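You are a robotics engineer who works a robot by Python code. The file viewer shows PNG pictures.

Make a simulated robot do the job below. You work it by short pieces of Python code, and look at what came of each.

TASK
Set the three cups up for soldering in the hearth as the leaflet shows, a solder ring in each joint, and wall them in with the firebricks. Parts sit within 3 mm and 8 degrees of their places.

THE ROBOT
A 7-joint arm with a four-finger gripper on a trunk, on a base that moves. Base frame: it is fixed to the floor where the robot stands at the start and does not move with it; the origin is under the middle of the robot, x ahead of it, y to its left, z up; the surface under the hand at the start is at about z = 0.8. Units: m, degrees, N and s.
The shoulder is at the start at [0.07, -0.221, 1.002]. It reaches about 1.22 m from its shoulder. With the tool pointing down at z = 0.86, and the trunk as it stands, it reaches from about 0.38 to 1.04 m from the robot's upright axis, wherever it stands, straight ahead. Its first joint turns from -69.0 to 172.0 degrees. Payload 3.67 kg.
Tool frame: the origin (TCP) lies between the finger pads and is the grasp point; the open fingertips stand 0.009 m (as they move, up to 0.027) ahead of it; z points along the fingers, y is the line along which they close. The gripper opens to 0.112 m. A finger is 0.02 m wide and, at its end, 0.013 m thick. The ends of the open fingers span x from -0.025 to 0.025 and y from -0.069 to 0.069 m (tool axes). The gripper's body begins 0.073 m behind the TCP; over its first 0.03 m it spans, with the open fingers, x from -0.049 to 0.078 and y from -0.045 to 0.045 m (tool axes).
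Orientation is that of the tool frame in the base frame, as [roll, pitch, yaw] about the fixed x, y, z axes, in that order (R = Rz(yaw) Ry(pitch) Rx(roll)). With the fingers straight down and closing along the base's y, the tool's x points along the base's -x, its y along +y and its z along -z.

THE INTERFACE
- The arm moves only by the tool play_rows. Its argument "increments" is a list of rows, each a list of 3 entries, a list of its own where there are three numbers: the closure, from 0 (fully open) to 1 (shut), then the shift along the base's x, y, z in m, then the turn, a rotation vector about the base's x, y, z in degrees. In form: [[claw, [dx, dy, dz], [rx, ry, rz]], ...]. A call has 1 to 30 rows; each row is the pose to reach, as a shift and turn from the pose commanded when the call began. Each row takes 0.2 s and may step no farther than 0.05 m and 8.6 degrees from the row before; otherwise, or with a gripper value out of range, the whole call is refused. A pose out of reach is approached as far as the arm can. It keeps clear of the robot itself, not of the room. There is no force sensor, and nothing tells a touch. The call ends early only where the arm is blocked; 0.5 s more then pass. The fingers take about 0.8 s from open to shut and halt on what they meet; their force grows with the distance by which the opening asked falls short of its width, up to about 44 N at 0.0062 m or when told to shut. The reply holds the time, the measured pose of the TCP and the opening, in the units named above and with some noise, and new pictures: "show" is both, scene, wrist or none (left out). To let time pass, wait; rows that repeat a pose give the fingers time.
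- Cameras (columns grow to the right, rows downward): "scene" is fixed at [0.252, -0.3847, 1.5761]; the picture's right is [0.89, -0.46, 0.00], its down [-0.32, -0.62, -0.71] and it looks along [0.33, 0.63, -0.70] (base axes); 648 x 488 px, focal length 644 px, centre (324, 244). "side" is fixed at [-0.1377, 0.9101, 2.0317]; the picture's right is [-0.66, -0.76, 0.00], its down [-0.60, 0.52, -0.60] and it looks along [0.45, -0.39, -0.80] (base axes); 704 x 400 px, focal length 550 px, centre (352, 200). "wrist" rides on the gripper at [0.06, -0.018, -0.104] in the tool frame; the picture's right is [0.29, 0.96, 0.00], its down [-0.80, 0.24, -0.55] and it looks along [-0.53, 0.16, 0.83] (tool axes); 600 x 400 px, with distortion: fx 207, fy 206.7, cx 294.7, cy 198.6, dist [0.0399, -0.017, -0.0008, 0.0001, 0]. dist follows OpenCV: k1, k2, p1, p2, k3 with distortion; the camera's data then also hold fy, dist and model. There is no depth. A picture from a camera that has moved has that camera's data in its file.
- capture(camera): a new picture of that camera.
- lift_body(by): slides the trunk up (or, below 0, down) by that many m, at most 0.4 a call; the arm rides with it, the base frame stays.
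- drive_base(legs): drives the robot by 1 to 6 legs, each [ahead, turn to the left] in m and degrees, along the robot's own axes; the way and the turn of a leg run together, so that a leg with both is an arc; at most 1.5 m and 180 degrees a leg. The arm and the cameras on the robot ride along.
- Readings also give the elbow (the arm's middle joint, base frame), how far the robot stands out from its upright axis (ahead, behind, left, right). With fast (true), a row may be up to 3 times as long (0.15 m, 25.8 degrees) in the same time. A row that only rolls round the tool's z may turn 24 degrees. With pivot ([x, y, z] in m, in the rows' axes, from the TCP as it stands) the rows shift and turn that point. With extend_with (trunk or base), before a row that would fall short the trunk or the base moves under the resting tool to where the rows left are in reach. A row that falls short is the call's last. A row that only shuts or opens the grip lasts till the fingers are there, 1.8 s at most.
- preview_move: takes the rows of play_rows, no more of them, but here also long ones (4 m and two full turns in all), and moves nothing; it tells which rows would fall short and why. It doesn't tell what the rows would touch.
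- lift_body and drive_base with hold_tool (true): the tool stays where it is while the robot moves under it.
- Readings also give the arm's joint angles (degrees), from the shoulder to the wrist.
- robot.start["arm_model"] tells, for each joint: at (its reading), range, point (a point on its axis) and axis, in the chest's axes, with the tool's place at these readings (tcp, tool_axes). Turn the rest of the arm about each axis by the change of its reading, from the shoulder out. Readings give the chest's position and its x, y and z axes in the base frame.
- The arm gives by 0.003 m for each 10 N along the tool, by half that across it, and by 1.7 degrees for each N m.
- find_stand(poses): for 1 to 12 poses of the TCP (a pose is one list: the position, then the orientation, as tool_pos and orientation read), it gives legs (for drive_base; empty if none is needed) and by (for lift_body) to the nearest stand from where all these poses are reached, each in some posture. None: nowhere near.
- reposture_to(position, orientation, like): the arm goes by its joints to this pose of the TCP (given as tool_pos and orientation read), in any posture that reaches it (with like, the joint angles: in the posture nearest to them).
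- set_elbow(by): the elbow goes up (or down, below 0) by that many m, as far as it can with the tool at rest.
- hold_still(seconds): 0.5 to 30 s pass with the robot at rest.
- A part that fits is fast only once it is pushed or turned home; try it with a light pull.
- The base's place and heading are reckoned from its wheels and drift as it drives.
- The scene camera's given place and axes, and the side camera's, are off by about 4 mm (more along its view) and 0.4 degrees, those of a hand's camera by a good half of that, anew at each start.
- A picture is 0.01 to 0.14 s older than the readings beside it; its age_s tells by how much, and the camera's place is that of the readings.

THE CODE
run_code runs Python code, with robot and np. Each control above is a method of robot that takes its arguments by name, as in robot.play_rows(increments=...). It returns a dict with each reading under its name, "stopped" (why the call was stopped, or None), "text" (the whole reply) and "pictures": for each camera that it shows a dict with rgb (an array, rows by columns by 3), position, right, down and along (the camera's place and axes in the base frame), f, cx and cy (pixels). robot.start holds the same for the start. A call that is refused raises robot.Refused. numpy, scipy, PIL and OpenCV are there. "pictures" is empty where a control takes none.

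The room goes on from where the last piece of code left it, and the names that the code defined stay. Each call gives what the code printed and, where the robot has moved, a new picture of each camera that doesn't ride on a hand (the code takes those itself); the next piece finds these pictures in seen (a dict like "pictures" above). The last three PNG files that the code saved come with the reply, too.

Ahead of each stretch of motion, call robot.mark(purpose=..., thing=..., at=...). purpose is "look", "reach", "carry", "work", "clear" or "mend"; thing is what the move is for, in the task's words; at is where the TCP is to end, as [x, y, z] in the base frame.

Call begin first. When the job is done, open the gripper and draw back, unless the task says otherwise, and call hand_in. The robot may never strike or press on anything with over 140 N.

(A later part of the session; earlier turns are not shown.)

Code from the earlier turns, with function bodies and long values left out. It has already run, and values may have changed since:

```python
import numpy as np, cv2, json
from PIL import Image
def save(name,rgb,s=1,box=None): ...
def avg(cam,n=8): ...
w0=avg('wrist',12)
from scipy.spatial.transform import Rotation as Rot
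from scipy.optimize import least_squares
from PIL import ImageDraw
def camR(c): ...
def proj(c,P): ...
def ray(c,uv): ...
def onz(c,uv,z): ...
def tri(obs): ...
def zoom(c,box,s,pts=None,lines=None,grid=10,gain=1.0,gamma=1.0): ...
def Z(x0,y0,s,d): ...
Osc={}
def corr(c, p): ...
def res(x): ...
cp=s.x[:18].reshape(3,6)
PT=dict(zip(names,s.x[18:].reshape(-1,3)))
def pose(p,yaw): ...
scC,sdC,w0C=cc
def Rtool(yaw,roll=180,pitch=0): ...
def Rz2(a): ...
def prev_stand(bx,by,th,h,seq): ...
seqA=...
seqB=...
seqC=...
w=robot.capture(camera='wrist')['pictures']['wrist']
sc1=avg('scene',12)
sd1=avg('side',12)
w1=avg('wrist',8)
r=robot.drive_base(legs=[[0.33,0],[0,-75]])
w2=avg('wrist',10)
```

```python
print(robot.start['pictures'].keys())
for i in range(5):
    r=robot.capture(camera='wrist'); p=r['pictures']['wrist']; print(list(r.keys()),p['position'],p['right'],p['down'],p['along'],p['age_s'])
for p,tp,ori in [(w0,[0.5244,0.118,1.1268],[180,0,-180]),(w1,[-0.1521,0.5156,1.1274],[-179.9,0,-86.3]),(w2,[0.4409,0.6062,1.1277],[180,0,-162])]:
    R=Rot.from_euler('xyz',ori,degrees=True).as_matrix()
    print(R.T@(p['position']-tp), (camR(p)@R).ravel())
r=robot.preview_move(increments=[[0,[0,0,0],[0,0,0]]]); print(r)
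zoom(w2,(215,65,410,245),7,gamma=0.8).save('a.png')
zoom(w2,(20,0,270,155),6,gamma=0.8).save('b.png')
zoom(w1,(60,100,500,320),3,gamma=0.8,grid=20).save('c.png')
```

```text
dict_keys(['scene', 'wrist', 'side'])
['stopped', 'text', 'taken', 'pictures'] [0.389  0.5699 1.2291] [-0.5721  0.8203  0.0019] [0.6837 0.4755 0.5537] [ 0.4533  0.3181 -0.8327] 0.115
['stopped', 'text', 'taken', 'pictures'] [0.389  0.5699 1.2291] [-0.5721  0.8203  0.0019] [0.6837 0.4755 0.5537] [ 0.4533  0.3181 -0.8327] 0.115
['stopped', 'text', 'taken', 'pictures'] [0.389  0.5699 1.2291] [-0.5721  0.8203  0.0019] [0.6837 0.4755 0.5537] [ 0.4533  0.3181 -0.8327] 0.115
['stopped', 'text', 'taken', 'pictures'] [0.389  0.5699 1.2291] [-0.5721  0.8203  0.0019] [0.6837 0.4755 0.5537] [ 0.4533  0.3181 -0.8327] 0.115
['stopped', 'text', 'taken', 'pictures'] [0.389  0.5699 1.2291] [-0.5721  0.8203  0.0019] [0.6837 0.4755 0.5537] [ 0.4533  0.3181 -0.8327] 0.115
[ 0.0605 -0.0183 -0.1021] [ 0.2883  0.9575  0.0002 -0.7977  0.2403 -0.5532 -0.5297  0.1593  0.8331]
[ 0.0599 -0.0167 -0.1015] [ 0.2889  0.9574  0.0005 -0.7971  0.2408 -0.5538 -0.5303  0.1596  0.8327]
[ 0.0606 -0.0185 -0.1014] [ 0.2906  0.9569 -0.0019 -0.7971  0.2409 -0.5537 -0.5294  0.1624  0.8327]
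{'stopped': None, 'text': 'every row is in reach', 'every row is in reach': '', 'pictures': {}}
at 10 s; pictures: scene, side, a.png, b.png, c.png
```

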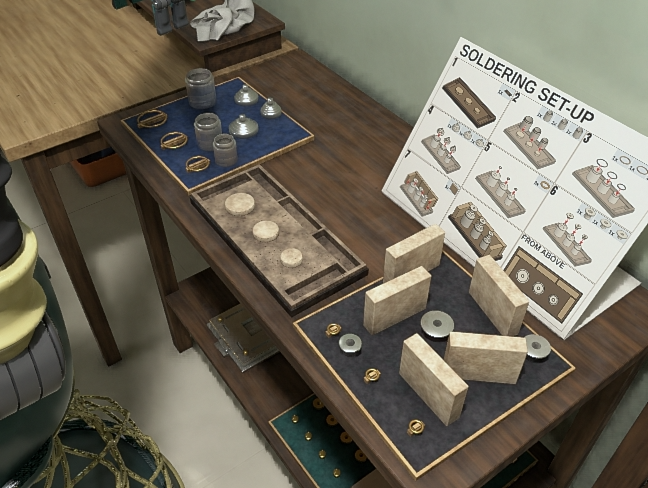

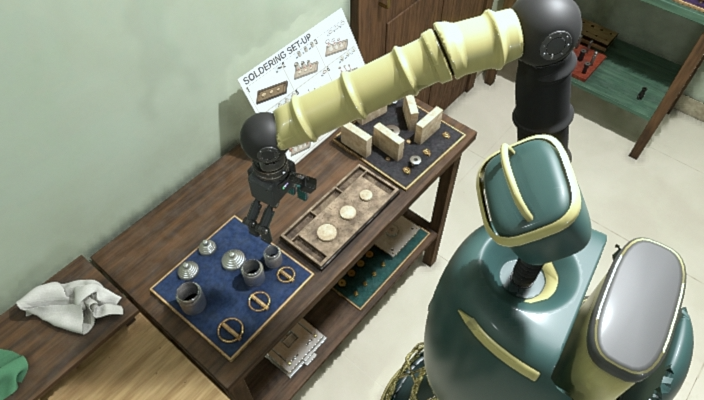

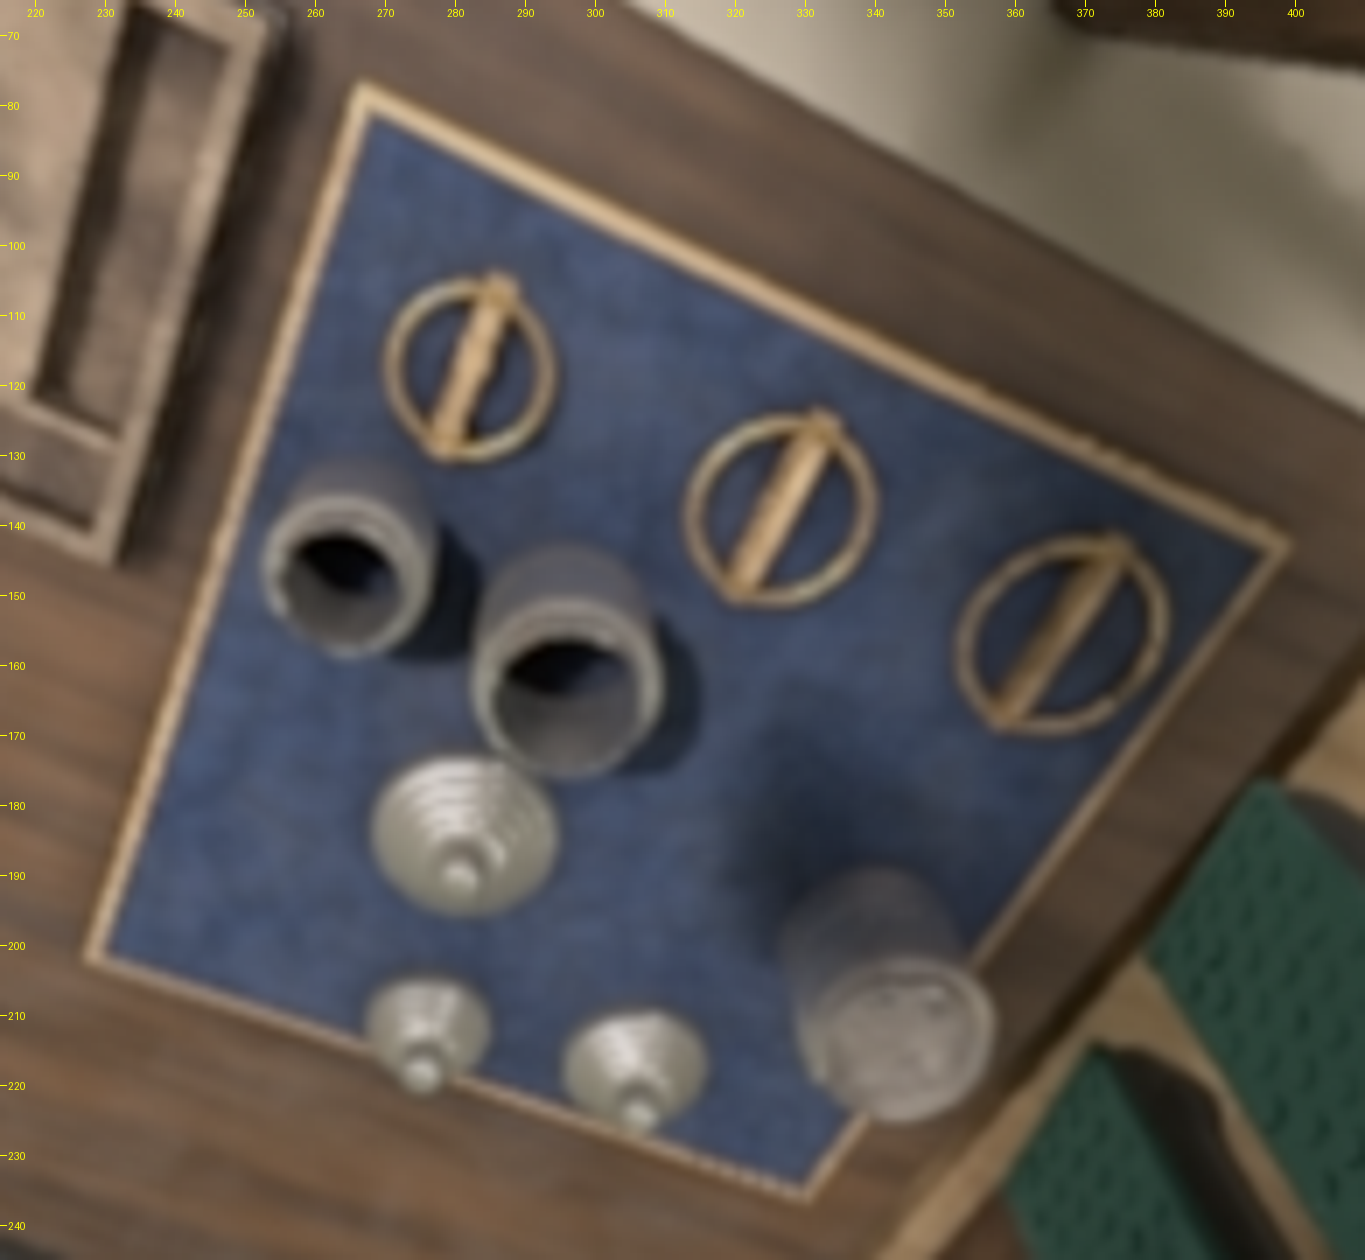

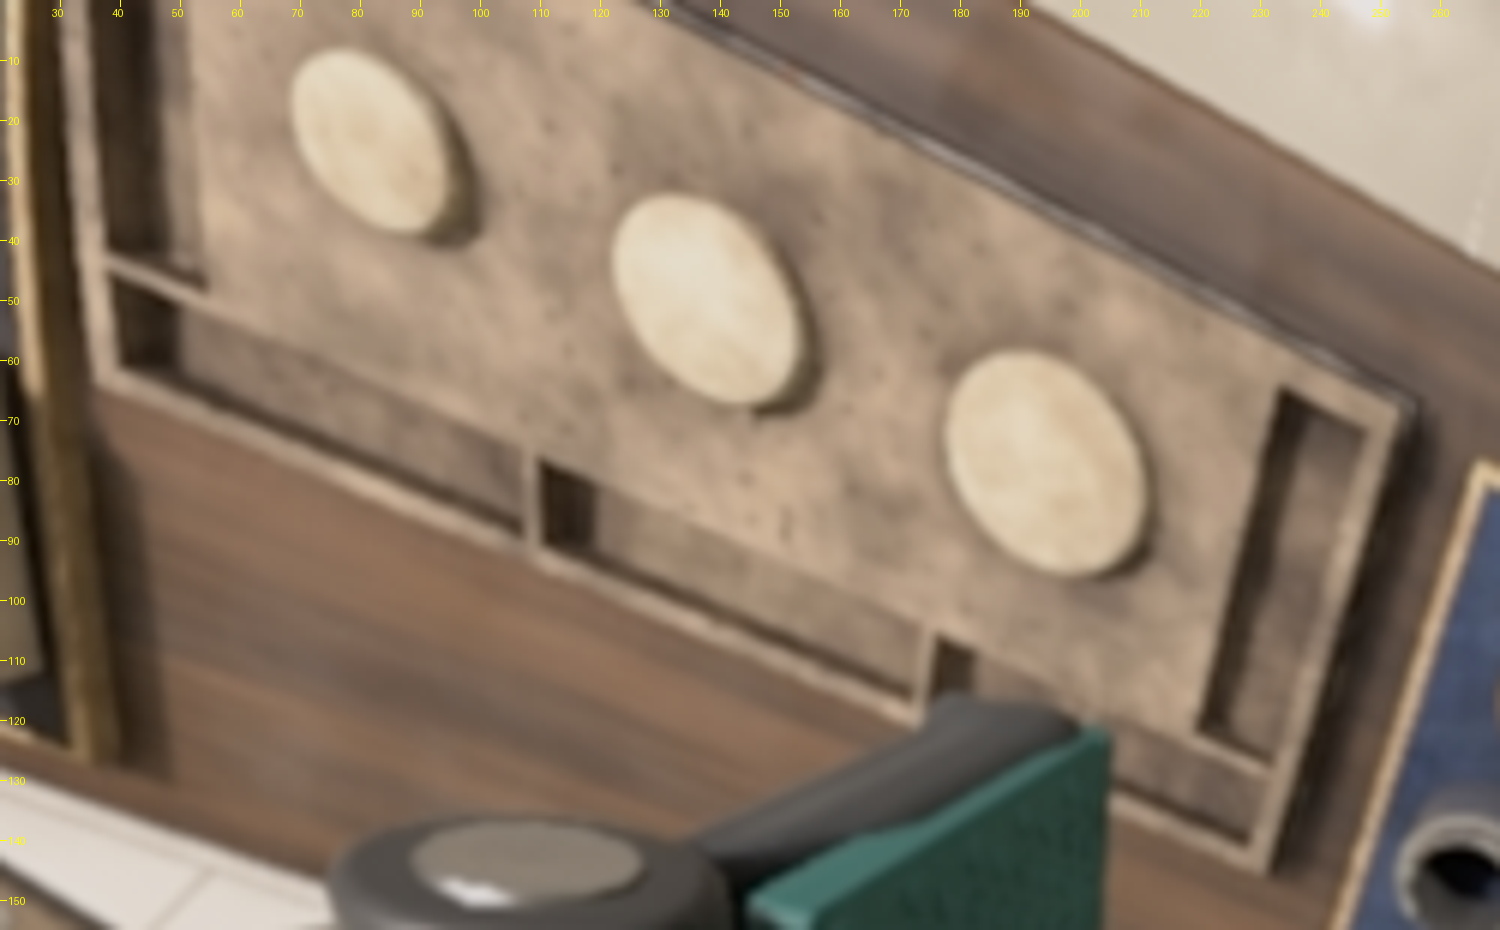

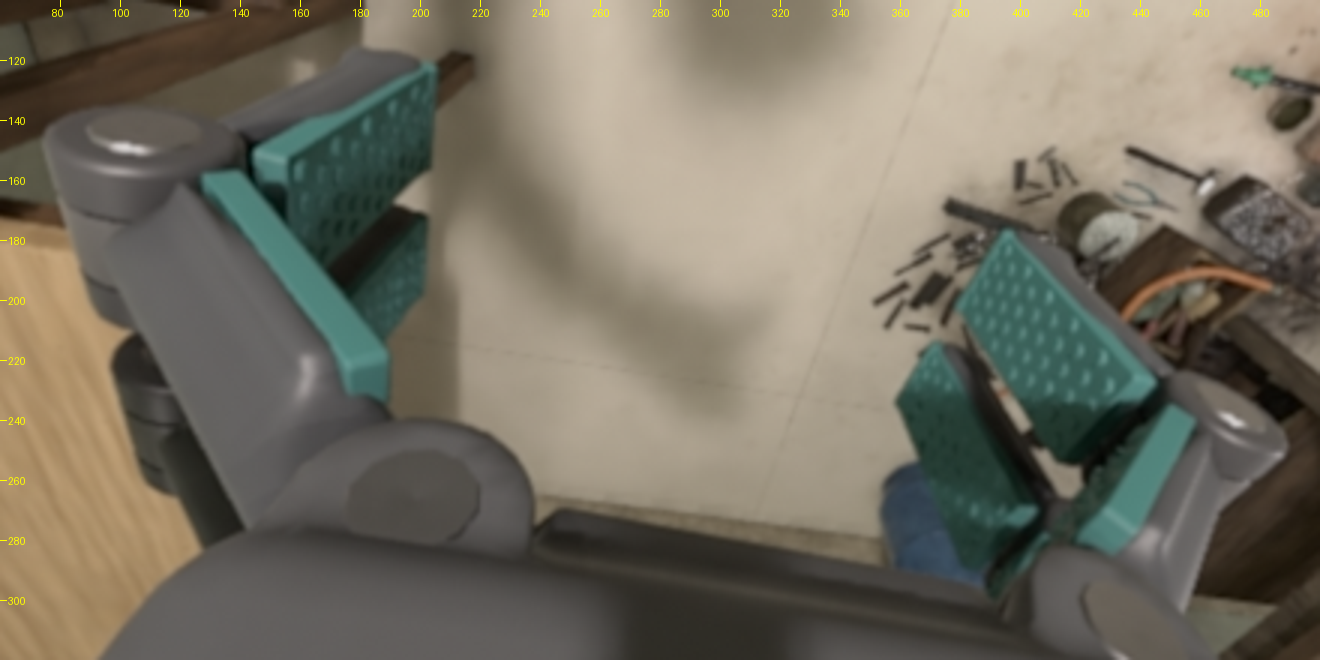

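```python
Ow2={}
Ow2.update(Z(215,65,7,dict(bNR=(360,82),bNL=(1294,543),bFL=(808,1202),RS=(470,370),RM=(781,510),RL=(1062,636),DL=(461,878),DM=(637,1115),DS=(422,1073),TS=(345,585),TM=(568,700),TL=(897,1045))))
Ow2.update(Z(20,0,6,dict(discS=(371,141),discM=(708,298),discL=(1046,462),hNL=(1406,408),hFL=(1272,873),hFR=(94,382))))
ks=list(Ow2)
def res(p): return np.r_[((proj(corr(w2,p),np.array([PT[k] for k in ks]))-np.array([Ow2[k] for k in ks]))/0.4).ravel()]
s=least_squares(res,np.zeros(6),x_scale=0.001); w2C=corr(w2,s.x)
print(np.degrees(s.x[:3]),s.x[3:],w2C['position']-w2['position'],np.degrees(Rot.from_matrix(camR(w2C).T@camR(w2)).as_rotvec()),np.sqrt(np.mean(s.fun**2)))
def rect(c,org,th,z,ur,vr,res=0.00025):
    # picture: right = -v, down = -u  (as seen from the robot)
    us=np.arange(ur[1],ur[0],-res); vs=np.arange(vr[1],vr[0],-res)
    V,U=np.meshgrid(vs,us); P=np.stack([U.ravel(),V.ravel(),0*U.ravel()],1)@Rz2(th).T+[org[0],org[1],z]
    uv=proj(c,P).astype('float32')-0.5
    o=cv2.remap(c['rgb'].astype('float32'),uv[:,0].reshape(U.shape),uv[:,1].reshape(U.shape),cv2.INTER_CUBIC)
    im=Image.fromarray(np.clip(255*(np.clip(o,0,255)/255)**0.75,0,255).astype('uint8')); d=ImageDraw.Draw(im)
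    for v in np.arange(np.ceil(vr[0]*100),vr[1]*100):
        X=(vr[1]-v/100)/res; d.line([(X,0),(X,6)],fill=(255,255,0)); d.text((X-8,7),str(int(v*10)),fill=(255,255,0))
    for u in np.arange(np.ceil(ur[0]*100),ur[1]*100):
        Y=(ur[1]-u/100)/res; d.line([(0,Y),(6,Y)],fill=(255,255,0)); d.text((8,Y-5),str(int(u*10)),fill=(255,255,0))
    return im
org=(PT['hNL']+PT['hFL']+PT['hNR']+PT['hFR'])/4; print(org)
sc1C=corr(sc1,cp[0]); sd1C=corr(sd1,cp[1])
for n,c in zip('abc',(sc1C,w2C,w0C)): rect(c,org,9.0,0.82,(-0.09,0.09),(-0.18,0.18)).save(n+'.png')
```

```text
[-0.0066  0.4031 -0.7964] [-0.0105 -0.     -0.0013] [ 0.0054 -0.0091  0.001 ] [ 0.0816  0.0671 -0.8864] 1.1207844316948739
[0.538  0.3641 0.8204]
at 10 s; pictures: a.png, b.png, c.png
```

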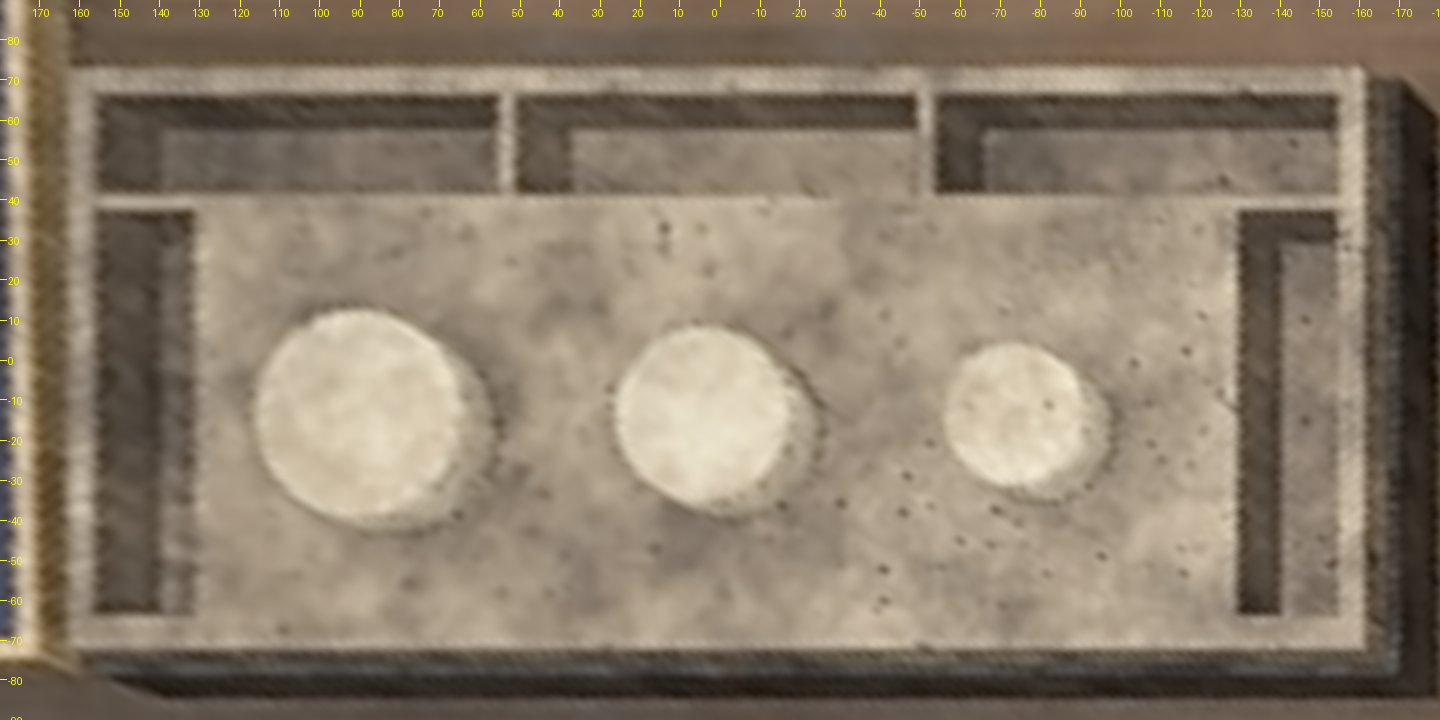

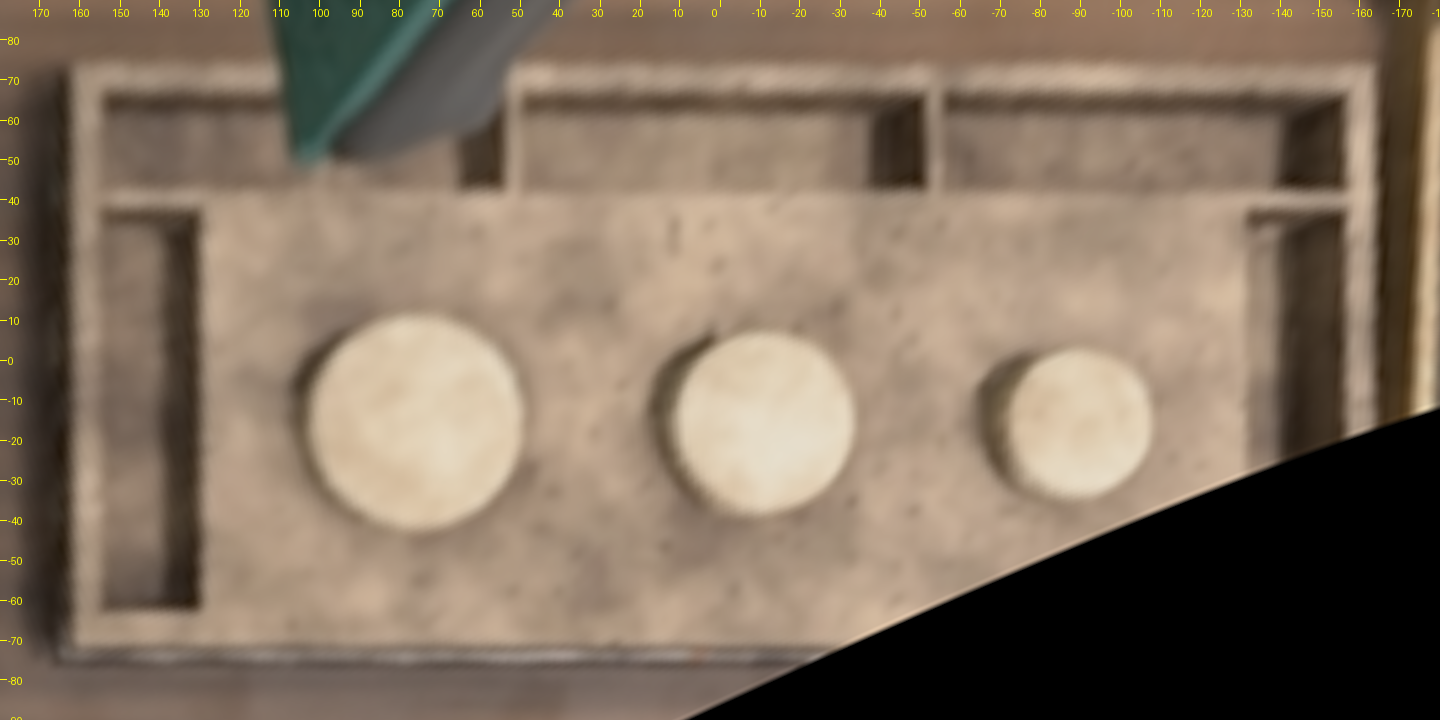

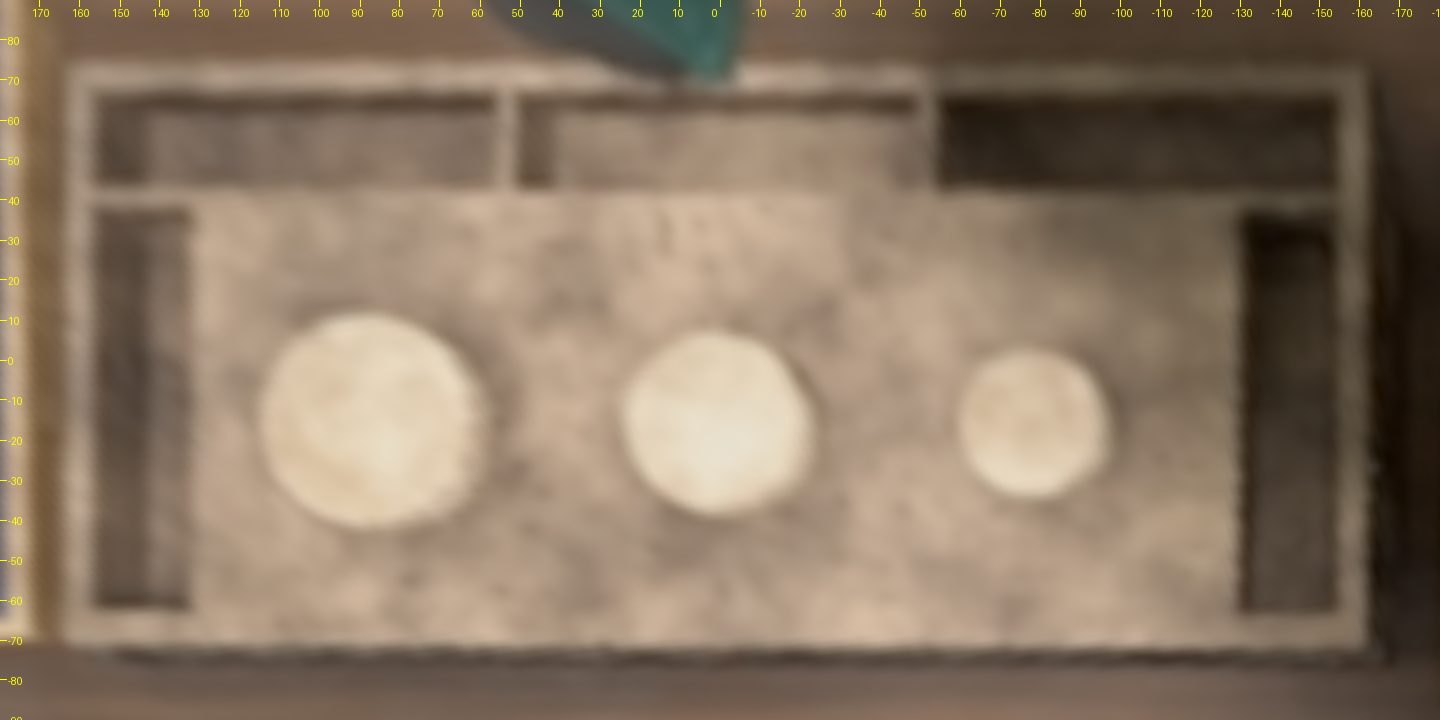

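```python
src=r'''
import numpy as np, cv2
from scipy import ndimage as ndi
P={}; PS={}     # parameter values and prior (mean, sigma)
F={}            # features
def par(k,v,s=0.01): P[k]=float(v); PS[k]=(float(v),s)
def feat(name,fn,pars,kind,grp,closed=False,w=1.0): F[name]=dict(fn=fn,pars=pars,kind=kind,grp=grp,closed=closed,w=w)
def fr(p,pre,uv,z):
    th=p[pre+'th']; c,s=np.cos(th),np.sin(th); uv=np.atleast_2d(uv)
    return np.stack([p[pre+'x']+c*uv[:,0]-s*uv[:,1],p[pre+'y']+s*uv[:,0]+c*uv[:,1],z+0*uv[:,0]],1)
def seg(a,b,n,m=0.1):
    t=np.linspace(m,1-m,n)[:,None]; return np.array(a)*(1-t)+np.array(b)*t
def circ(c,r,n=48):
    t=np.arange(n)*2*np.pi/n; return np.stack([c[0]+r*np.cos(t),c[1]+r*np.sin(t),c[2]+0*t],1)
def rectside(u,v,a,b,i):
    C=[(u-a,v-b),(u+a,v-b),(u+a,v+b),(u-a,v+b)]; return C[i],C[(i+1)%4]
def vcam(v):
    g=v['g']; x=np.array([P[g+str(i)] for i in range(6)])
    if 'id' in v: x=x+np.array([P[v['id']+'_'+str(i)] for i in range(6)])
    return corr(v,x),x
def occl(c,X,occ):
    o=np.array(c['position']); hid=np.zeros(len(X),bool); D=o-X
    for ob in occ:
        if ob[0]=='cyl':
            _,cx,cy,r,z0,z1=ob
            a=D[:,0]**2+D[:,1]**2; e=X[:,:2]-[cx,cy]; b=(e*D[:,:2]).sum(1); cc=(e*e).sum(1)-r*r
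            dis=b*b-a*cc; sq=np.sqrt(np.maximum(dis,0)); t0=(-b-sq)/a; t1=(-b+sq)/a
            t0=np.maximum(np.maximum(t0,(z0-X[:,2])/D[:,2]),0); t1=np.minimum(np.minimum(t1,(z1-X[:,2])/D[:,2]),1)
            hid|=(dis>0)&(t1>t0)
        else:
            _,cx,cy,th,a,b,z0,z1=ob; R=Rz2(np.degrees(th)); e=(X-[cx,cy,0])@R; d=D@R
            lo=(np.array([-a,-b,z0])-e)/d; hi=(np.array([a,b,z1])-e)/d
            t0=np.maximum(np.minimum(lo,hi).max(1),0); t1=np.minimum(np.maximum(lo,hi).min(1),1); hid|=t1>t0
    return hid
def tipz(w):
    return float(np.interp(w,TIPW,TIPZ))
TIPW=[0,0.02,0.04,0.06,0.08,0.1,0.112]; TIPZ=[0.027,0.027,0.0258,0.0232,0.0192,0.0135,0.009]
CT=dict(position=np.array([0.0603,-0.018,-0.1018]),right=np.array([0.2888,0.9574,0.0]),down=np.array([-0.7973,0.2405,-0.5535]),along=np.array([-0.5299,0.1598,0.8329]),f=207.0,fy=206.7,cx=294.7,cy=198.6,dist=np.array([0.0399,-0.017,-0.0008,0.0001,0]))
def gmask(w,dil=3):
    m=np.zeros((400,600),'uint8'); t=tipz(w)
    cv2.fillPoly(m,[np.int32([(30,400),(115,288),(145,270),(170,245),(200,237),(228,245),(239,268),(400,293),(410,280),(440,285),(470,320),(530,400)])],1)
    for sy in (-1,1):
        for x0,x1 in ((0.0045,0.0255),(-0.0255,-0.0045)):
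            A=[(x,sy*y,z) for x in (x0,x1) for y,z in ((w/2,t),(w/2+0.0135,t),(w/2,t-0.05),(w/2+0.022,t-0.036))]
            B=[(x,sy*y,z) for x in (x0,x1+0.002) for y,z in ((w/2+0.002,t-0.05),(w/2+0.026,t-0.036),(w/2+0.026,t-0.055),(0.016,-0.068),(0.042,-0.075))]
            for Q in (A,B): cv2.fillConvexPoly(m,cv2.convexHull(np.int32(proj(CT,np.array(Q)))),1)
    return cv2.dilate(m,np.ones((2*dil+1,2*dil+1),'uint8'))>0
def fpts(f,p,c):
    return f['fn'](p,np.array(c['position']))
def measure(v,names,W=2.5,occ=None,thr=3.0):
    c,_=vcam(v); out={}
    if 'sm' not in v: v['sm']=[ndi.gaussian_filter(v['rgb'][...,k].astype(float),0.45) for k in range(3)]
    H,Wd=v['rgb'].shape[:2]; ss=np.arange(-W-2,W+2.01,0.25)
    for nm in names:
        f=F[nm]; X=fpts(f,P,c)
        q=(X-c['position'])@camR(c).T
        if (q[:,2]<0.02).any(): continue
        uv=proj(c,X)
        T=(np.roll(uv,-1,0)-np.roll(uv,1,0))/2 if f['closed'] else np.gradient(uv,axis=0)
        ds=np.linalg.norm(T,axis=1); T/=ds[:,None]+1e-12; N=np.stack([-T[:,1],T[:,0]],1)
        ok=(uv[:,0]>5)&(uv[:,0]<Wd-5)&(uv[:,1]>5)&(uv[:,1]<H-5)&(np.hypot(q[:,0],q[:,1])/q[:,2]<1.7)
        if not ok.any(): continue
        ii=np.clip(uv[:,::-1].astype(int),0,[H-1,Wd-1])
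        if v.get('mask') is not None: ok&=~v['mask'][ii[:,0],ii[:,1]]
        oc=occ if occ is not None else v.get('occ',{})
        ok&=~occl(c,X,[o for k,o in oc.items() if k!=f['grp']])
        if 'vis' in f: ok&=f['vis'](X,P,np.array(c['position']))
        idx=np.where(ok)[0]
        if len(idx)==0: continue
        pr=0
        for tt in (-0.7,0,0.7):
            S=uv[idx,None,:]+ss[None,:,None]*N[idx,None,:]+tt*T[idx,None,:]-0.5
            pr=pr+np.stack([cv2.remap(ch.astype('float32'),S[...,0].astype('float32'),S[...,1].astype('float32'),cv2.INTER_CUBIC) for ch in v['sm']],-1)/3
        pr=pr.astype(float); k=f['kind']
        if k=='ridge':
            L=pr[...,0]*0.6+pr[...,1]*0.4; sg=f.get('sg',0.0012)*c['f']/q[idx,2].mean()
            g=-ndi.gaussian_filter1d(L,max(sg,0.6)*4,axis=1,order=2,mode='nearest')*16*max(sg,1)
        else:
            G=ndi.gaussian_filter1d(pr,1.5,axis=1,order=1,mode='nearest')*4
            if k=='any': g=np.sqrt((G**2).mean(-1)+3*((G-G.mean(-1,keepdims=True))**2).mean(-1))
            else: g=k*G.mean(-1)
        pk=(g[:,1:-1]>=g[:,:-2])&(g[:,1:-1]>g[:,2:])&(np.abs(ss[1:-1])<=W)
        sc=np.where(pk,g[:,1:-1]*np.exp(-0.5*(ss[1:-1]/(W*0.7))**2),-1); j=sc.argmax(1)+1; a=np.arange(len(idx))
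        gm=g[a,j]; good=(sc.max(1)>0)&(gm>thr)
        den=g[a,j-1]-2*gm+g[a,j+1]; off=ss[j]+0.25*0.5*(g[a,j-1]-g[a,j+1])/np.where(den==0,-1,den)
        wt=f['w']*np.sqrt(np.clip(gm/12,0.05,1))*np.sqrt(np.clip(ds[idx]/3,0.05,1))
        if good.any(): out[nm]=(idx[good],(uv[idx]+off[:,None]*N[idx])[good],N[idx][good],wt[good])
    return out
def solve(vm,free,iters=3,sig=0.3,verbose=False):
    # vm: list of (view, measurements)
    free=[k for k in free]; ix={k:i for i,k in enumerate(free)}; n=len(free)
    for it in range(iters):
        A=np.zeros((n,n)); b=np.zeros(n); stats=[]
        for v,ms in vm:
            if not ms: stats.append((0,0)); continue
            c,x=vcam(v); Xs={nm:fpts(F[nm],P,c)[m[0]] for nm,m in ms.items()}
            X=np.concatenate(list(Xs.values())); M=np.concatenate([m[1] for m in ms.values()]); N=np.concatenate([m[2] for m in ms.values()]); w=np.concatenate([m[3] for m in ms.values()])
            u0=proj(c,X); r=((u0-M)*N).sum(1); J=np.zeros((len(r),n)); e=1e-6
            for i in range(6):
                ks=[k for k in (v['g']+str(i),v.get('id','?')+'_'+str(i)) if k in ix]
                if ks:
                    x2=x.copy(); x2[i]+=e; d=((proj(corr(v,x2),X)-u0)*N).sum(1)/e
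                    for k in ks: J[:,ix[k]]=d
            dX=np.stack([((proj(c,X+e*np.eye(3)[i])-u0)*N).sum(1)/e for i in range(3)],1); o=0
            for nm,m in ms.items():
                L=len(m[0]); f=F[nm]
                for k in f['pars']:
                    if k in ix:
                        P[k]+=e; d=(fpts(f,P,c)[m[0]]-Xs[nm])/e; P[k]-=e
                        J[o:o+L,ix[k]]+=(d*dX[o:o+L]).sum(1)
                o+=L
            ww=(w/sig)**2/(1+(r/(1.5*sig))**2)*v.get('wt',1.0)
            A+=J.T@(J*ww[:,None]); b+=J.T@(ww*r); stats.append((len(r),round(float(np.median(np.abs(r))),2)))
        for k,i in ix.items():
            A[i,i]+=1/PS[k][1]**2; b[i]+=(P[k]-PS[k][0])/PS[k][1]**2
        C=np.linalg.inv(A); dx=-C@b
        for k,i in ix.items(): P[k]+=dx[i]
    return dict(zip(free,np.sqrt(np.diag(C)))),stats
def overlay(v,names,box,s,ms=None,gamma=0.8,grid=10,extra=None):
    c,_=vcam(v); im=zoom(v,box,s,gamma=gamma,grid=grid); d=ImageDraw.Draw(im); x0,y0=int(round(box[0])),int(round(box[1]))
    for nm in names:
        X=fpts(F[nm],P,c)
        if (((X-c['position'])@camR(c).T)[:,2]<0.02).any(): continue
        uv=(proj(c,X)-[x0,y0])*s
        if F[nm]['closed']: uv=np.r_[uv,uv[:1]]
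        d.line([tuple(q) for q in uv],fill=(0,255,0),width=1)
        if ms and nm in ms:
            for q in (ms[nm][1]-[x0,y0])*s: d.ellipse([q[0]-1.2,q[1]-1.2,q[0]+1.2,q[1]+1.2],fill=(255,0,0))
    for X in (extra or []):
        d.line([tuple(q) for q in (proj(c,X)-[x0,y0])*s],fill=(0,255,255),width=1)
    return im
def grp(*gs): return [k for k,f in F.items() if f['grp'] in gs]
def parsof(names): return sorted({k for nm in names for k in F[nm]['pars']})
def vpars(v): return [v['id']+'_'+str(i) for i in range(6)]
def show(pre,sd=None):
    print('  '.join('%s=%.2f%s'%(k,np.degrees(P[k]) if k.endswith('th') else P[k]*1000,('(%.2f)'%(np.degrees(sd[k]) if k.endswith('th') else sd[k]*1000) if sd and k in sd else '')) for k in P if k.startswith(pre)))
'''
open('lib.py','w').write(src); exec(src)
# old frame -> present (reported) frame
Rw=camR(w2).T@camR(w2C); dth=Rot.from_matrix(Rw).as_rotvec()[2]; print(np.degrees(dth))
Rw=Rz2(np.degrees(dth)); 
def o2n(X): 
    Y=(np.array(X)-w2C['position'])@Rw.T+w2['position']; Y[...,2]=np.array(X)[...,2]; return Y
def cam2n(c):
    c=dict(c); c['position']=o2n(c['position'])
    for k in ('right','down','along'): c[k]=Rw@c[k]
    return c
PN={k:o2n(v) for k,v in PT.items()}
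Vsc=cam2n(sc1C); Vsc['g']='sc'; Vsd=cam2n(sd1C); Vsd['g']='sd'
for g in ('sc','sd'):
    for i in range(6): par(g+str(i),0,0.01 if i<3 else 0.01)
for i in range(6): par('he'+str(i),0,np.radians(0.25) if i<3 else 0.002)
VW={}
def addview(p,name,width,sr=np.radians(0.06),st=0.0004):
    v=dict(p); v['g']='he'; v['id']=name; v['width']=width; v['mask']=gmask(width)
    for i in range(6): par(name+'_'+str(i),0,sr if i<3 else st)
    VW[name]=v; return v
V0=addview(cam2n(w0),'v0',0.112,0.01,0.01); V2=addview(w2,'v2',0.112)
# hearth
o=o2n(org); par('h_x',o[0]); par('h_y',o[1]+0.0005); par('h_th',np.radians(9)+dth,0.05); par('h_z',0.820)
for k,v in dict(a=.0725,b=.162,ub=.0543,pv=.1054,sl=.0508,sw=.0128,us=-.0128,vs=.1435,du=-.0172,dvL=.0805,dvM=-.0045,dvS=-.0812,drL=.0268,drM=.0228,drS=.0187,dh=.0098).items(): par('h_'+k,v,0.005)
HP=[k for k in P if k.startswith('h_')]
def slot(p,j):
    if j<3: return p['h_ub'],(1-j)*p['h_pv'],p['h_sw'],p['h_sl']
    return p['h_us'],(1 if j==3 else -1)*p['h_vs'],p['h_sl'],p['h_sw']
for j in range(5):
    for i in range(4):
        long_=(i%2==1)==(j<3)
        feat('slot%d_%d'%(j,i),lambda p,c,j=j,i=i,n=(24 if long_ else 5),m=(0.05 if long_ else 0.22):fr(p,'h_',seg(*rectside(*slot(p,j),i),n,m),p['h_z']),HP,1,'slot%d'%j)
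for i in range(4): feat('hout%d'%i,lambda p,c,i=i:fr(p,'h_',seg(*rectside(0,0,p['h_a'],p['h_b'],i),50 if i%2 else 24,0.04),p['h_z']),HP,-1,'hout',w=0.6)
def discc(p,s): return fr(p,'h_',[p['h_du'],p['h_dv'+s]],p['h_z']+p['h_dh'])[0]
for s in 'LMS': feat('disc'+s,lambda p,c,s=s:circ(discc(p,s),p['h_dr'+s]),HP,-1,'disc'+s,True)
# mats (inner edge of the border)
def addmat(pre,NL,NR,depth):
    ey=(NL-NR)[:2]; b=np.linalg.norm(ey)/2; ey/=2*b; ex=np.array([ey[1],-ey[0]]); c=(NL+NR)[:2]/2+ex*depth/2
    par(pre+'x',c[0]); par(pre+'y',c[1]); par(pre+'th',np.arctan2(ex[1],ex[0]),0.05); par(pre+'z',0.808); par(pre+'a',depth/2-0.004); par(pre+'b',b-0.004)
    for i in range(4): feat(pre+'e%d'%i,lambda p,c,i=i:fr(p,pre,seg(*rectside(0,0,p[pre+'a'],p[pre+'b'],i),60,0.03),p[pre+'z']),[pre+k for k in ('x','y','th','z','a','b')],1,pre)
addmat('mb_',PN['bNL'],PN['bNR'],0.289); addmat('md_',PN['dNL'],PN['dNR'],0.289)
print(np.linalg.norm(onz(scC,[(285+1452/5,215+765/5)],0.808)[0]-PT['dNR']))
# rings
for k,R_ in dict(RL=.0295,RM=.0255,RS=.0215,r1=.0085,r2=.0085,r3=.0085).items():
    par(k+'_x',PN[k][0]); par(k+'_y',PN[k][1]); par(k+'_z',0.819); par(k+'_r',R_,0.004)
    feat(k,lambda p,c,k=k,n=(48 if k[0]=='R' else 24):circ([p[k+'_x'],p[k+'_y'],p[k+'_z']],p[k+'_r'],n),[k+'_'+q for q in 'xyzr'],'ridge',k,True)
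    F[k]['vis']=lambda X,p,c,k=k: np.abs((X[:,:2]-[p[k+'_x'],p[k+'_y']])@np.array([-np.sin(p[('mb_' if k[0]=='R' else 'md_')+'th']),np.cos(p[('mb_' if k[0]=='R' else 'md_')+'th'])]))>(0.011 if k[0]=='R' else 0.0055)
# bricks: u along their length
par('B_l',0.05,0.002); par('B_w',0.012,0.002); par('B_z',0.884)
PN['B4b']=onz(Vsc,[Osc['B4b']],0.884)[0]; PN['B4c']=onz(Vsc,[Osc['B4c']],0.884)[0]
for k,(a,b,c,d) in dict(B1=('nl','nr','fl','fr'),B2=('nl','nr','fl','fr'),B3=('nr','fr','nl','fl'),B4=('a','d','b','c'),B5=('nr','fr','nl','fl')).items():
    e0=(PN[k+a]+PN[k+b])/2; e1=(PN[k+c]+PN[k+d])/2; m=(e0+e1)/2
    par(k+'_x',m[0]); par(k+'_y',m[1]); par(k+'_th',np.arctan2(*(e1-e0)[1::-1]),0.1)
    for i in range(4): feat(k+'_t%d'%i,lambda p,c,k=k,i=i:fr(p,k+'_',seg(*rectside(0,0,p['B_l'],p['B_w'],i),5 if i%2 else 24,0.22 if i%2 else 0.05),p['B_z']),[k+'_x',k+'_y',k+'_th','B_l','B_w','B_z'],-1,k)
OCC={}
for k in ('B1','B2','B3','B4','B5'): OCC[k]=('box',P[k+'_x'],P[k+'_y'],P[k+'_th'],0.053,0.015,0.808,0.886)
for s,r_ in zip('LMS',(.031,.027,.023)):
    OCC['T'+s]=('cyl',*PN['T'+s][:2],r_+0.003,0.808,PN['T'+s][2]+0.003); OCC['D'+s]=('cyl',*PN['D'+s][:2],r_+0.002,0.808,0.835)
PN['fM']=onz(Vsc,[(285+1256/5,215+652/5)],0.831)[0]
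for s,r_ in zip('LMS',(.025,.021,.017)): OCC['f'+s]=('cyl',*PN['f'+s][:2],r_+0.003,0.82,0.833)
OCC['hout']=('box',P['h_x'],P['h_y'],P['h_th'],0.076,0.166,0.8,0.8195)
for v in (Vsc,Vsd,V0,V2): v['occ']=dict(OCC)
STAT=list(F)
ms=measure(V2,STAT,3); overlay(V2,STAT,(20,0,420,250),4,ms).save('a.png')
ms=measure(Vsc,STAT,3); overlay(Vsc,STAT,(110,60,590,488),3,ms).save('b.png')
save('c.png',w1['rgb']*(1-0.4*gmask(0.112)[...,None]),2)
```

```text
0.8863927651278751
0.2899438399465931
at 10 s; pictures: a.png, b.png, c.png
```

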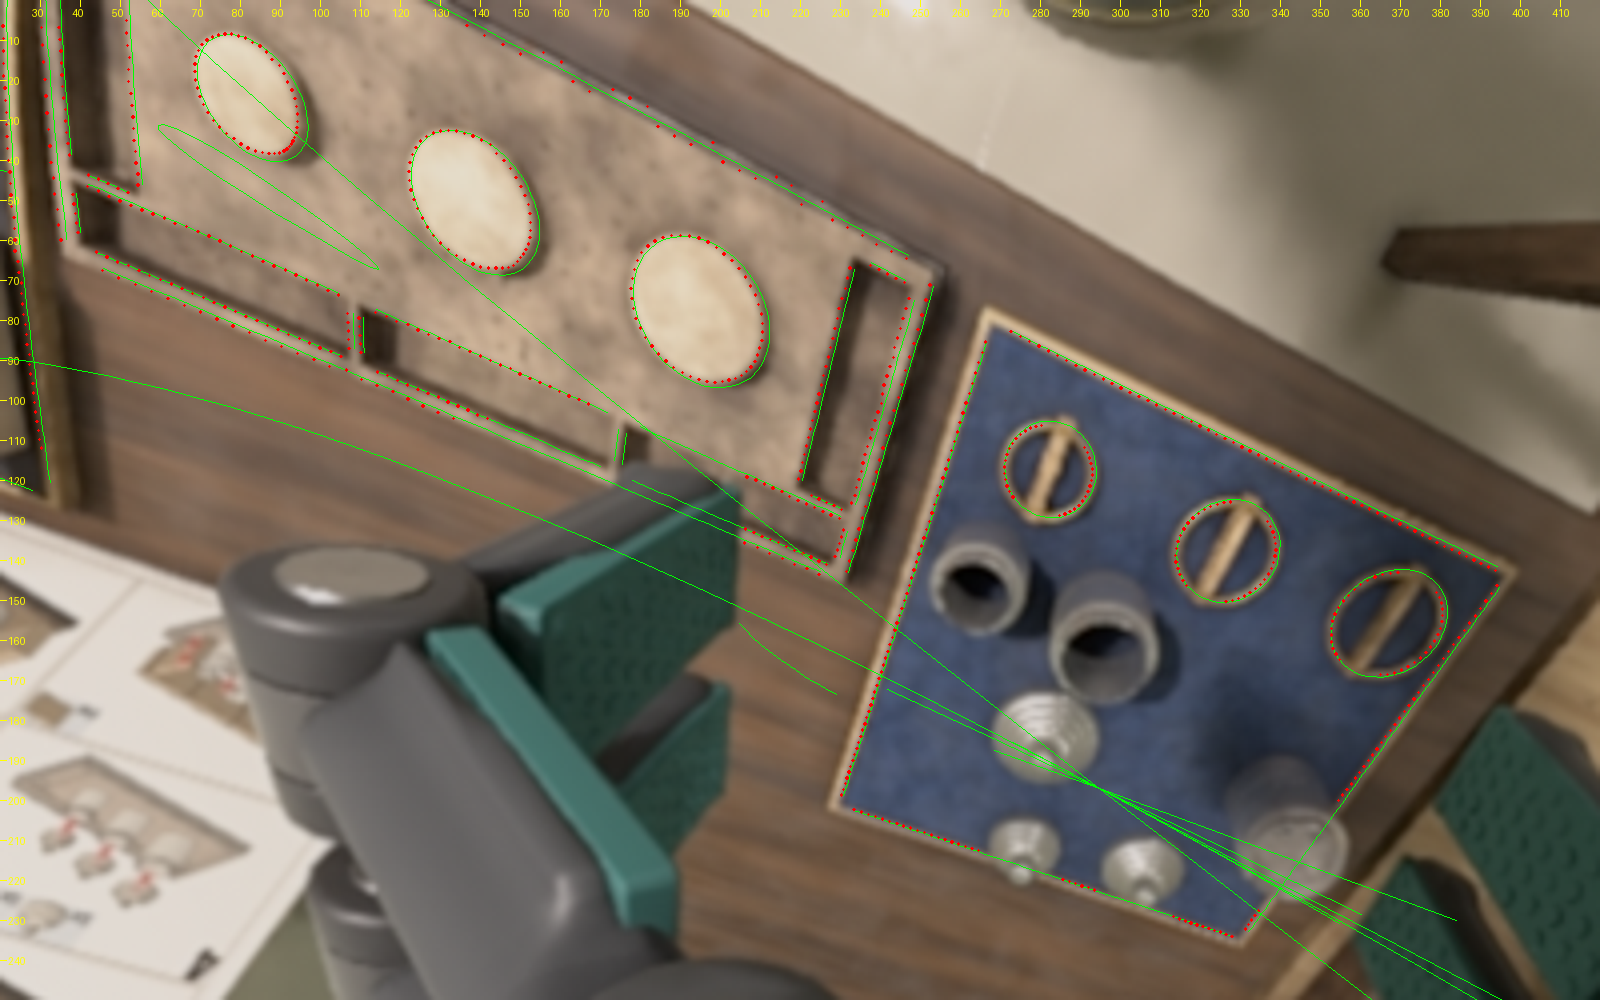

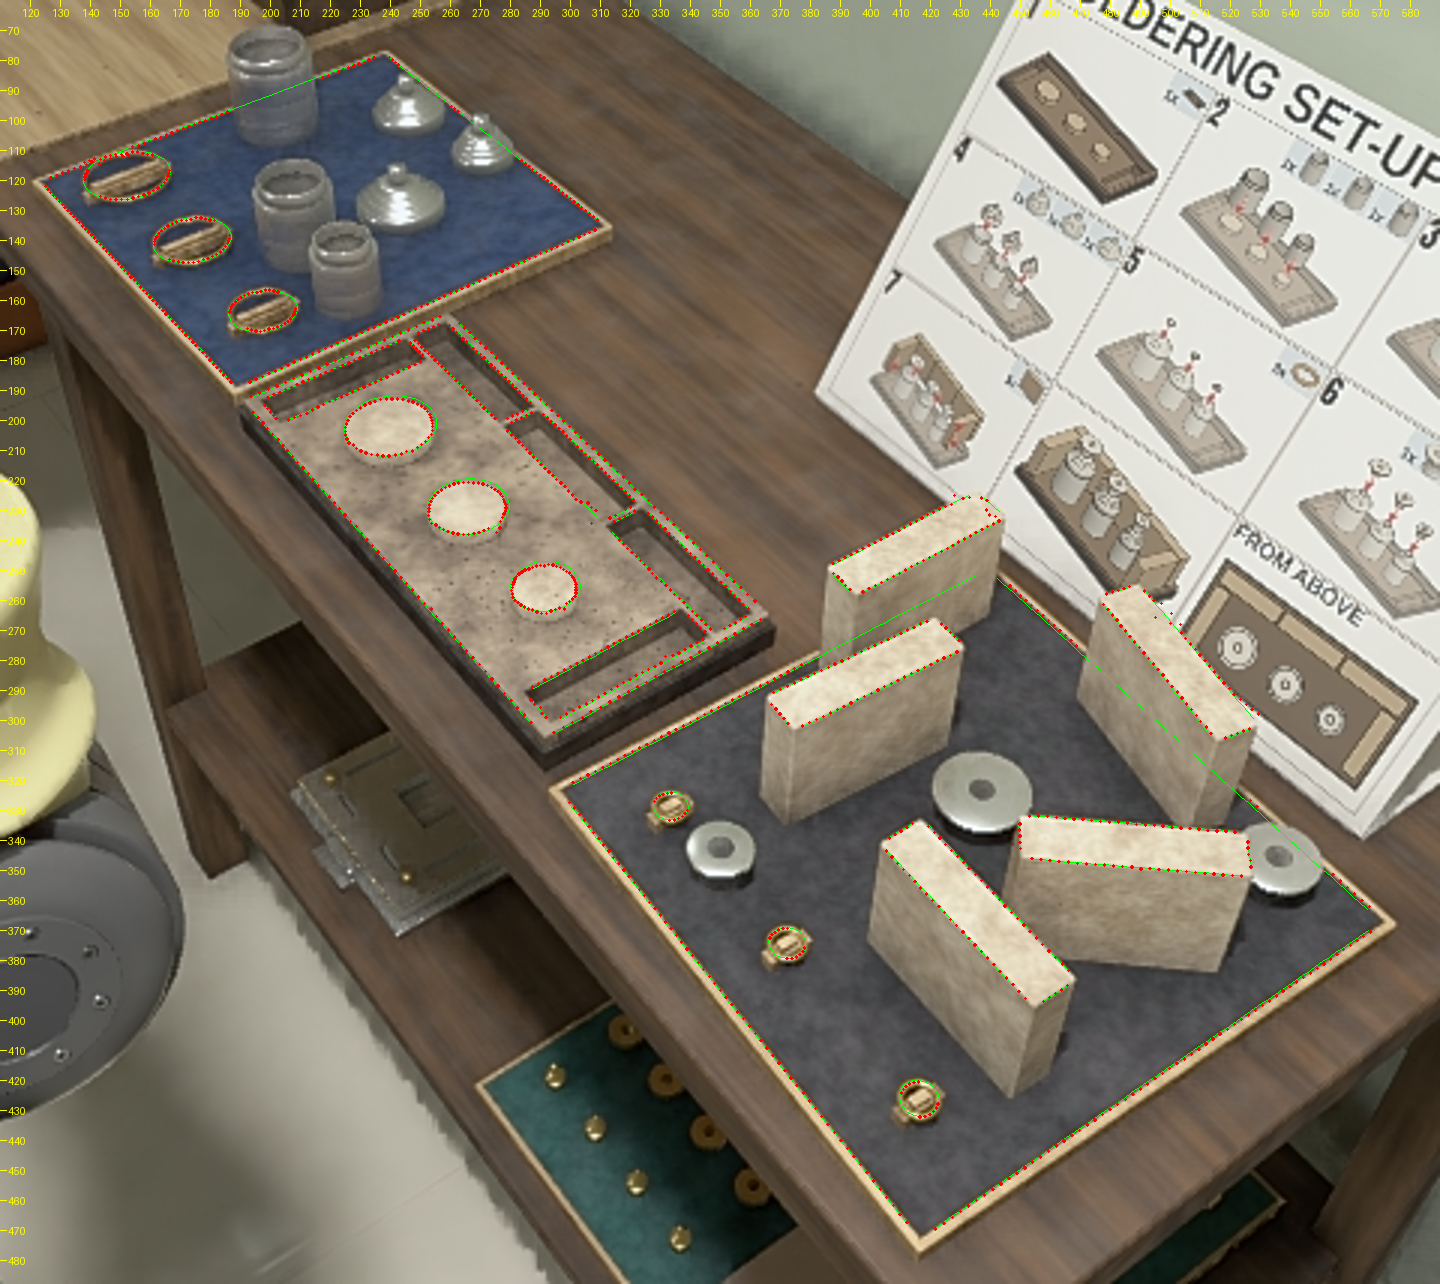

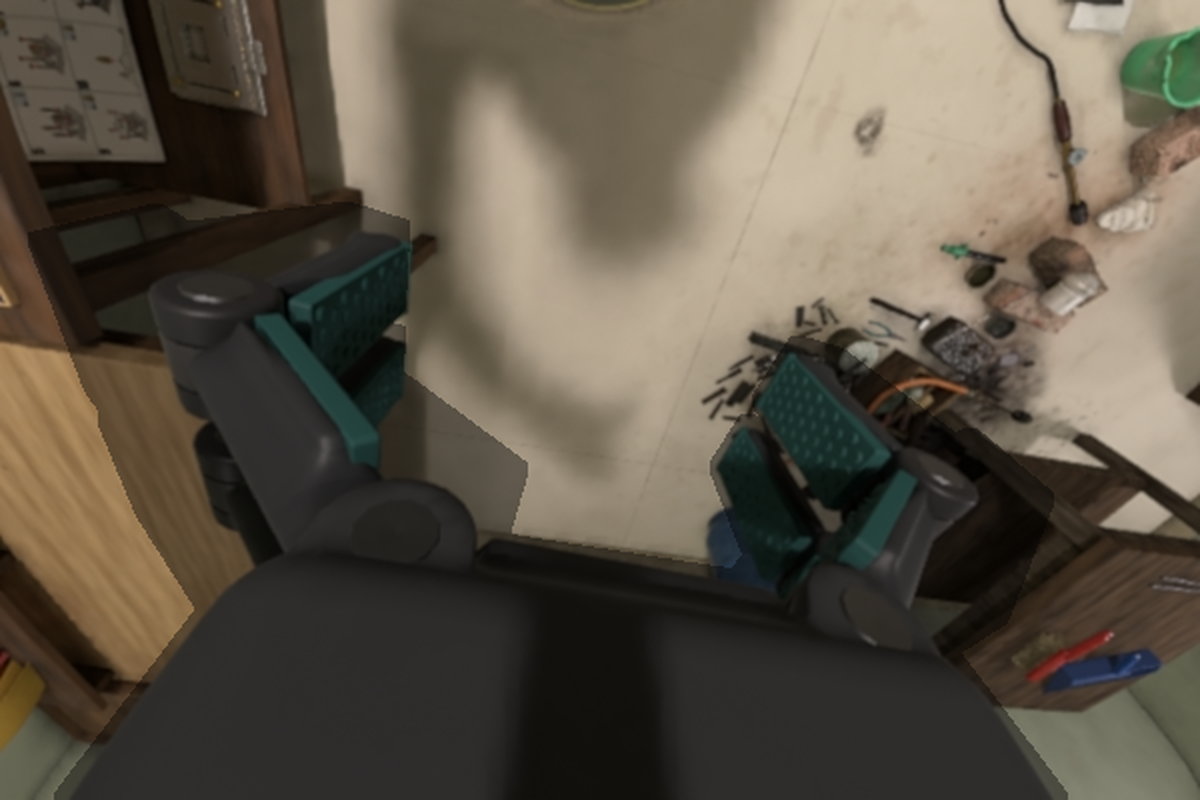

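```python
_proj=proj
def proj(c,X):
    X=np.atleast_2d(X); q=(X-np.array(c['position']))@camR(c).T
    x=q[:,0]/q[:,2]; y=q[:,1]/q[:,2]
    if 'dist' in c:
        k1,k2,p1,p2,k3=c['dist']; r2=np.minimum(x*x+y*y,3.6); f=1+k1*r2+k2*r2*r2
        x,y=x*f+2*p1*x*y+p2*(r2+2*x*x), y*f+p1*(r2+2*y*y)+2*p2*x*y
    return np.stack([c['cx']+c['f']*x,c['cy']+c.get('fy',c['f'])*y],1)
CAMP=[g+str(i) for g in ('sc','sd') for i in range(6)]; HE=['he%d'%i for i in range(6)]
views=[Vsc,Vsd,V0,V2]
for W in (3,2,1.5):
    vm=[(v,measure(v,STAT,W)) for v in views]
    sd,stats=solve(vm,parsof(STAT)+CAMP+vpars(V0)+vpars(V2)+HE); print(stats)
for pre in ('h_','mb_','md_','R','r','B','sc','sd','he','v0','v2'): show(pre,sd)
zoom(w1,(135,110,225,220),10,gamma=0.7).save('a.png'); zoom(w1,(345,165,455,290),10,gamma=0.7).save('b.png')
```

```text
[(1376, 0.09), (1375, 0.12), (1038, 0.1), (794, 0.08)]
[(1369, 0.08), (1367, 0.11), (1035, 0.1), (789, 0.08)]
[(1367, 0.08), (1360, 0.11), (1032, 0.1), (789, 0.08)]
h_x=537.03(1.67)  h_y=375.55(1.64)  h_th=9.77(0.17)  h_z=820.50(2.10)  h_a=72.39(0.29)  h_b=162.23(0.64)  h_ub=53.32(0.22)  h_pv=105.19(0.42)  h_sl=50.34(0.21)  h_sw=12.56(0.06)  h_us=-13.71(0.12)  h_vs=142.84(0.56)  h_du=-18.78(0.11)  h_dvL=79.64(0.32)  h_dvM=-5.33(0.10)  h_dvS=-82.31(0.33)  h_drL=25.76(0.12)  h_drM=21.65(0.10)  h_drS=17.51(0.09)  h_dh=8.89(0.10)
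mb_x=551.70(1.87)  mb_y=715.19(1.93)  mb_th=11.04(0.17)  mb_z=808.50(2.13)  mb_a=139.96(0.55)  mb_b=140.03(0.55)
md_x=647.39(2.15)  md_y=57.90(2.28)  md_th=7.50(0.17)  md_z=808.69(2.14)  md_a=140.08(0.56)  md_b=140.31(0.55)
RL_x=440.37(1.92)  RL_y=790.04(2.08)  RL_z=819.28(2.12)  RL_r=28.38(0.15)  RM_x=458.52(1.79)  RM_y=696.86(1.87)  RM_z=819.21(2.11)  RM_r=24.51(0.13)  RS_x=476.85(1.69)  RS_y=603.78(1.71)  RS_z=819.01(2.11)  RS_r=20.51(0.12)
r1_x=531.16(1.92)  r1_y=138.28(2.02)  r1_z=818.80(2.16)  r1_r=8.30(0.16)  r2_x=543.60(2.07)  r2_y=43.99(2.26)  r2_z=819.41(2.15)  r2_r=8.20(0.15)  r3_x=556.01(2.25)  r3_y=-49.83(2.53)  r3_z=819.14(2.14)  r3_r=8.16(0.13)
B_l=49.69(0.21)  B_w=12.00(0.06)  B_z=883.79(1.97)  B1_x=696.49(2.06)  B1_y=188.48(2.04)  B1_th=8.24(0.24)  B2_x=627.58(2.02)  B2_y=123.77(2.10)  B2_th=4.83(0.22)  B3_x=764.25(2.35)  B3_y=65.46(2.39)  B3_th=87.30(0.26)  B4_x=680.24(2.32)  B4_y=-15.15(2.51)  B4_th=-32.20(0.23)  B5_x=599.55(2.20)  B5_y=-12.73(2.44)  B5_th=97.93(0.21)
sc0=-3.53(0.59)  sc1=3.28(2.22)  sc2=-1.54(2.16)  sc3=4.63(3.09)  sc4=3.86(2.11)  sc5=4.79(3.82)
sd0=-0.08(1.23)  sd1=-1.02(2.02)  sd2=-0.86(2.49)  sd3=-1.92(3.04)  sd4=-0.42(2.39)  sd5=0.25(4.80)
he0=2.47(1.41)  he1=0.29(1.96)  he2=-0.84(2.59)  he3=0.58(1.64)  he4=-0.32(1.65)  he5=-0.39(1.65)
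v0_0=0.55(1.60)  v0_1=-0.98(1.19)  v0_2=-1.11(1.11)  v0_3=-1.30(1.91)  v0_4=-0.10(1.41)  v0_5=0.43(0.97)
v2_0=0.14(1.02)  v2_1=0.03(1.02)  v2_2=-0.04(1.02)  v2_3=0.03(0.40)  v2_4=-0.01(0.40)  v2_5=-0.02(0.40)
at 10 s; pictures: a.png, b.png
```

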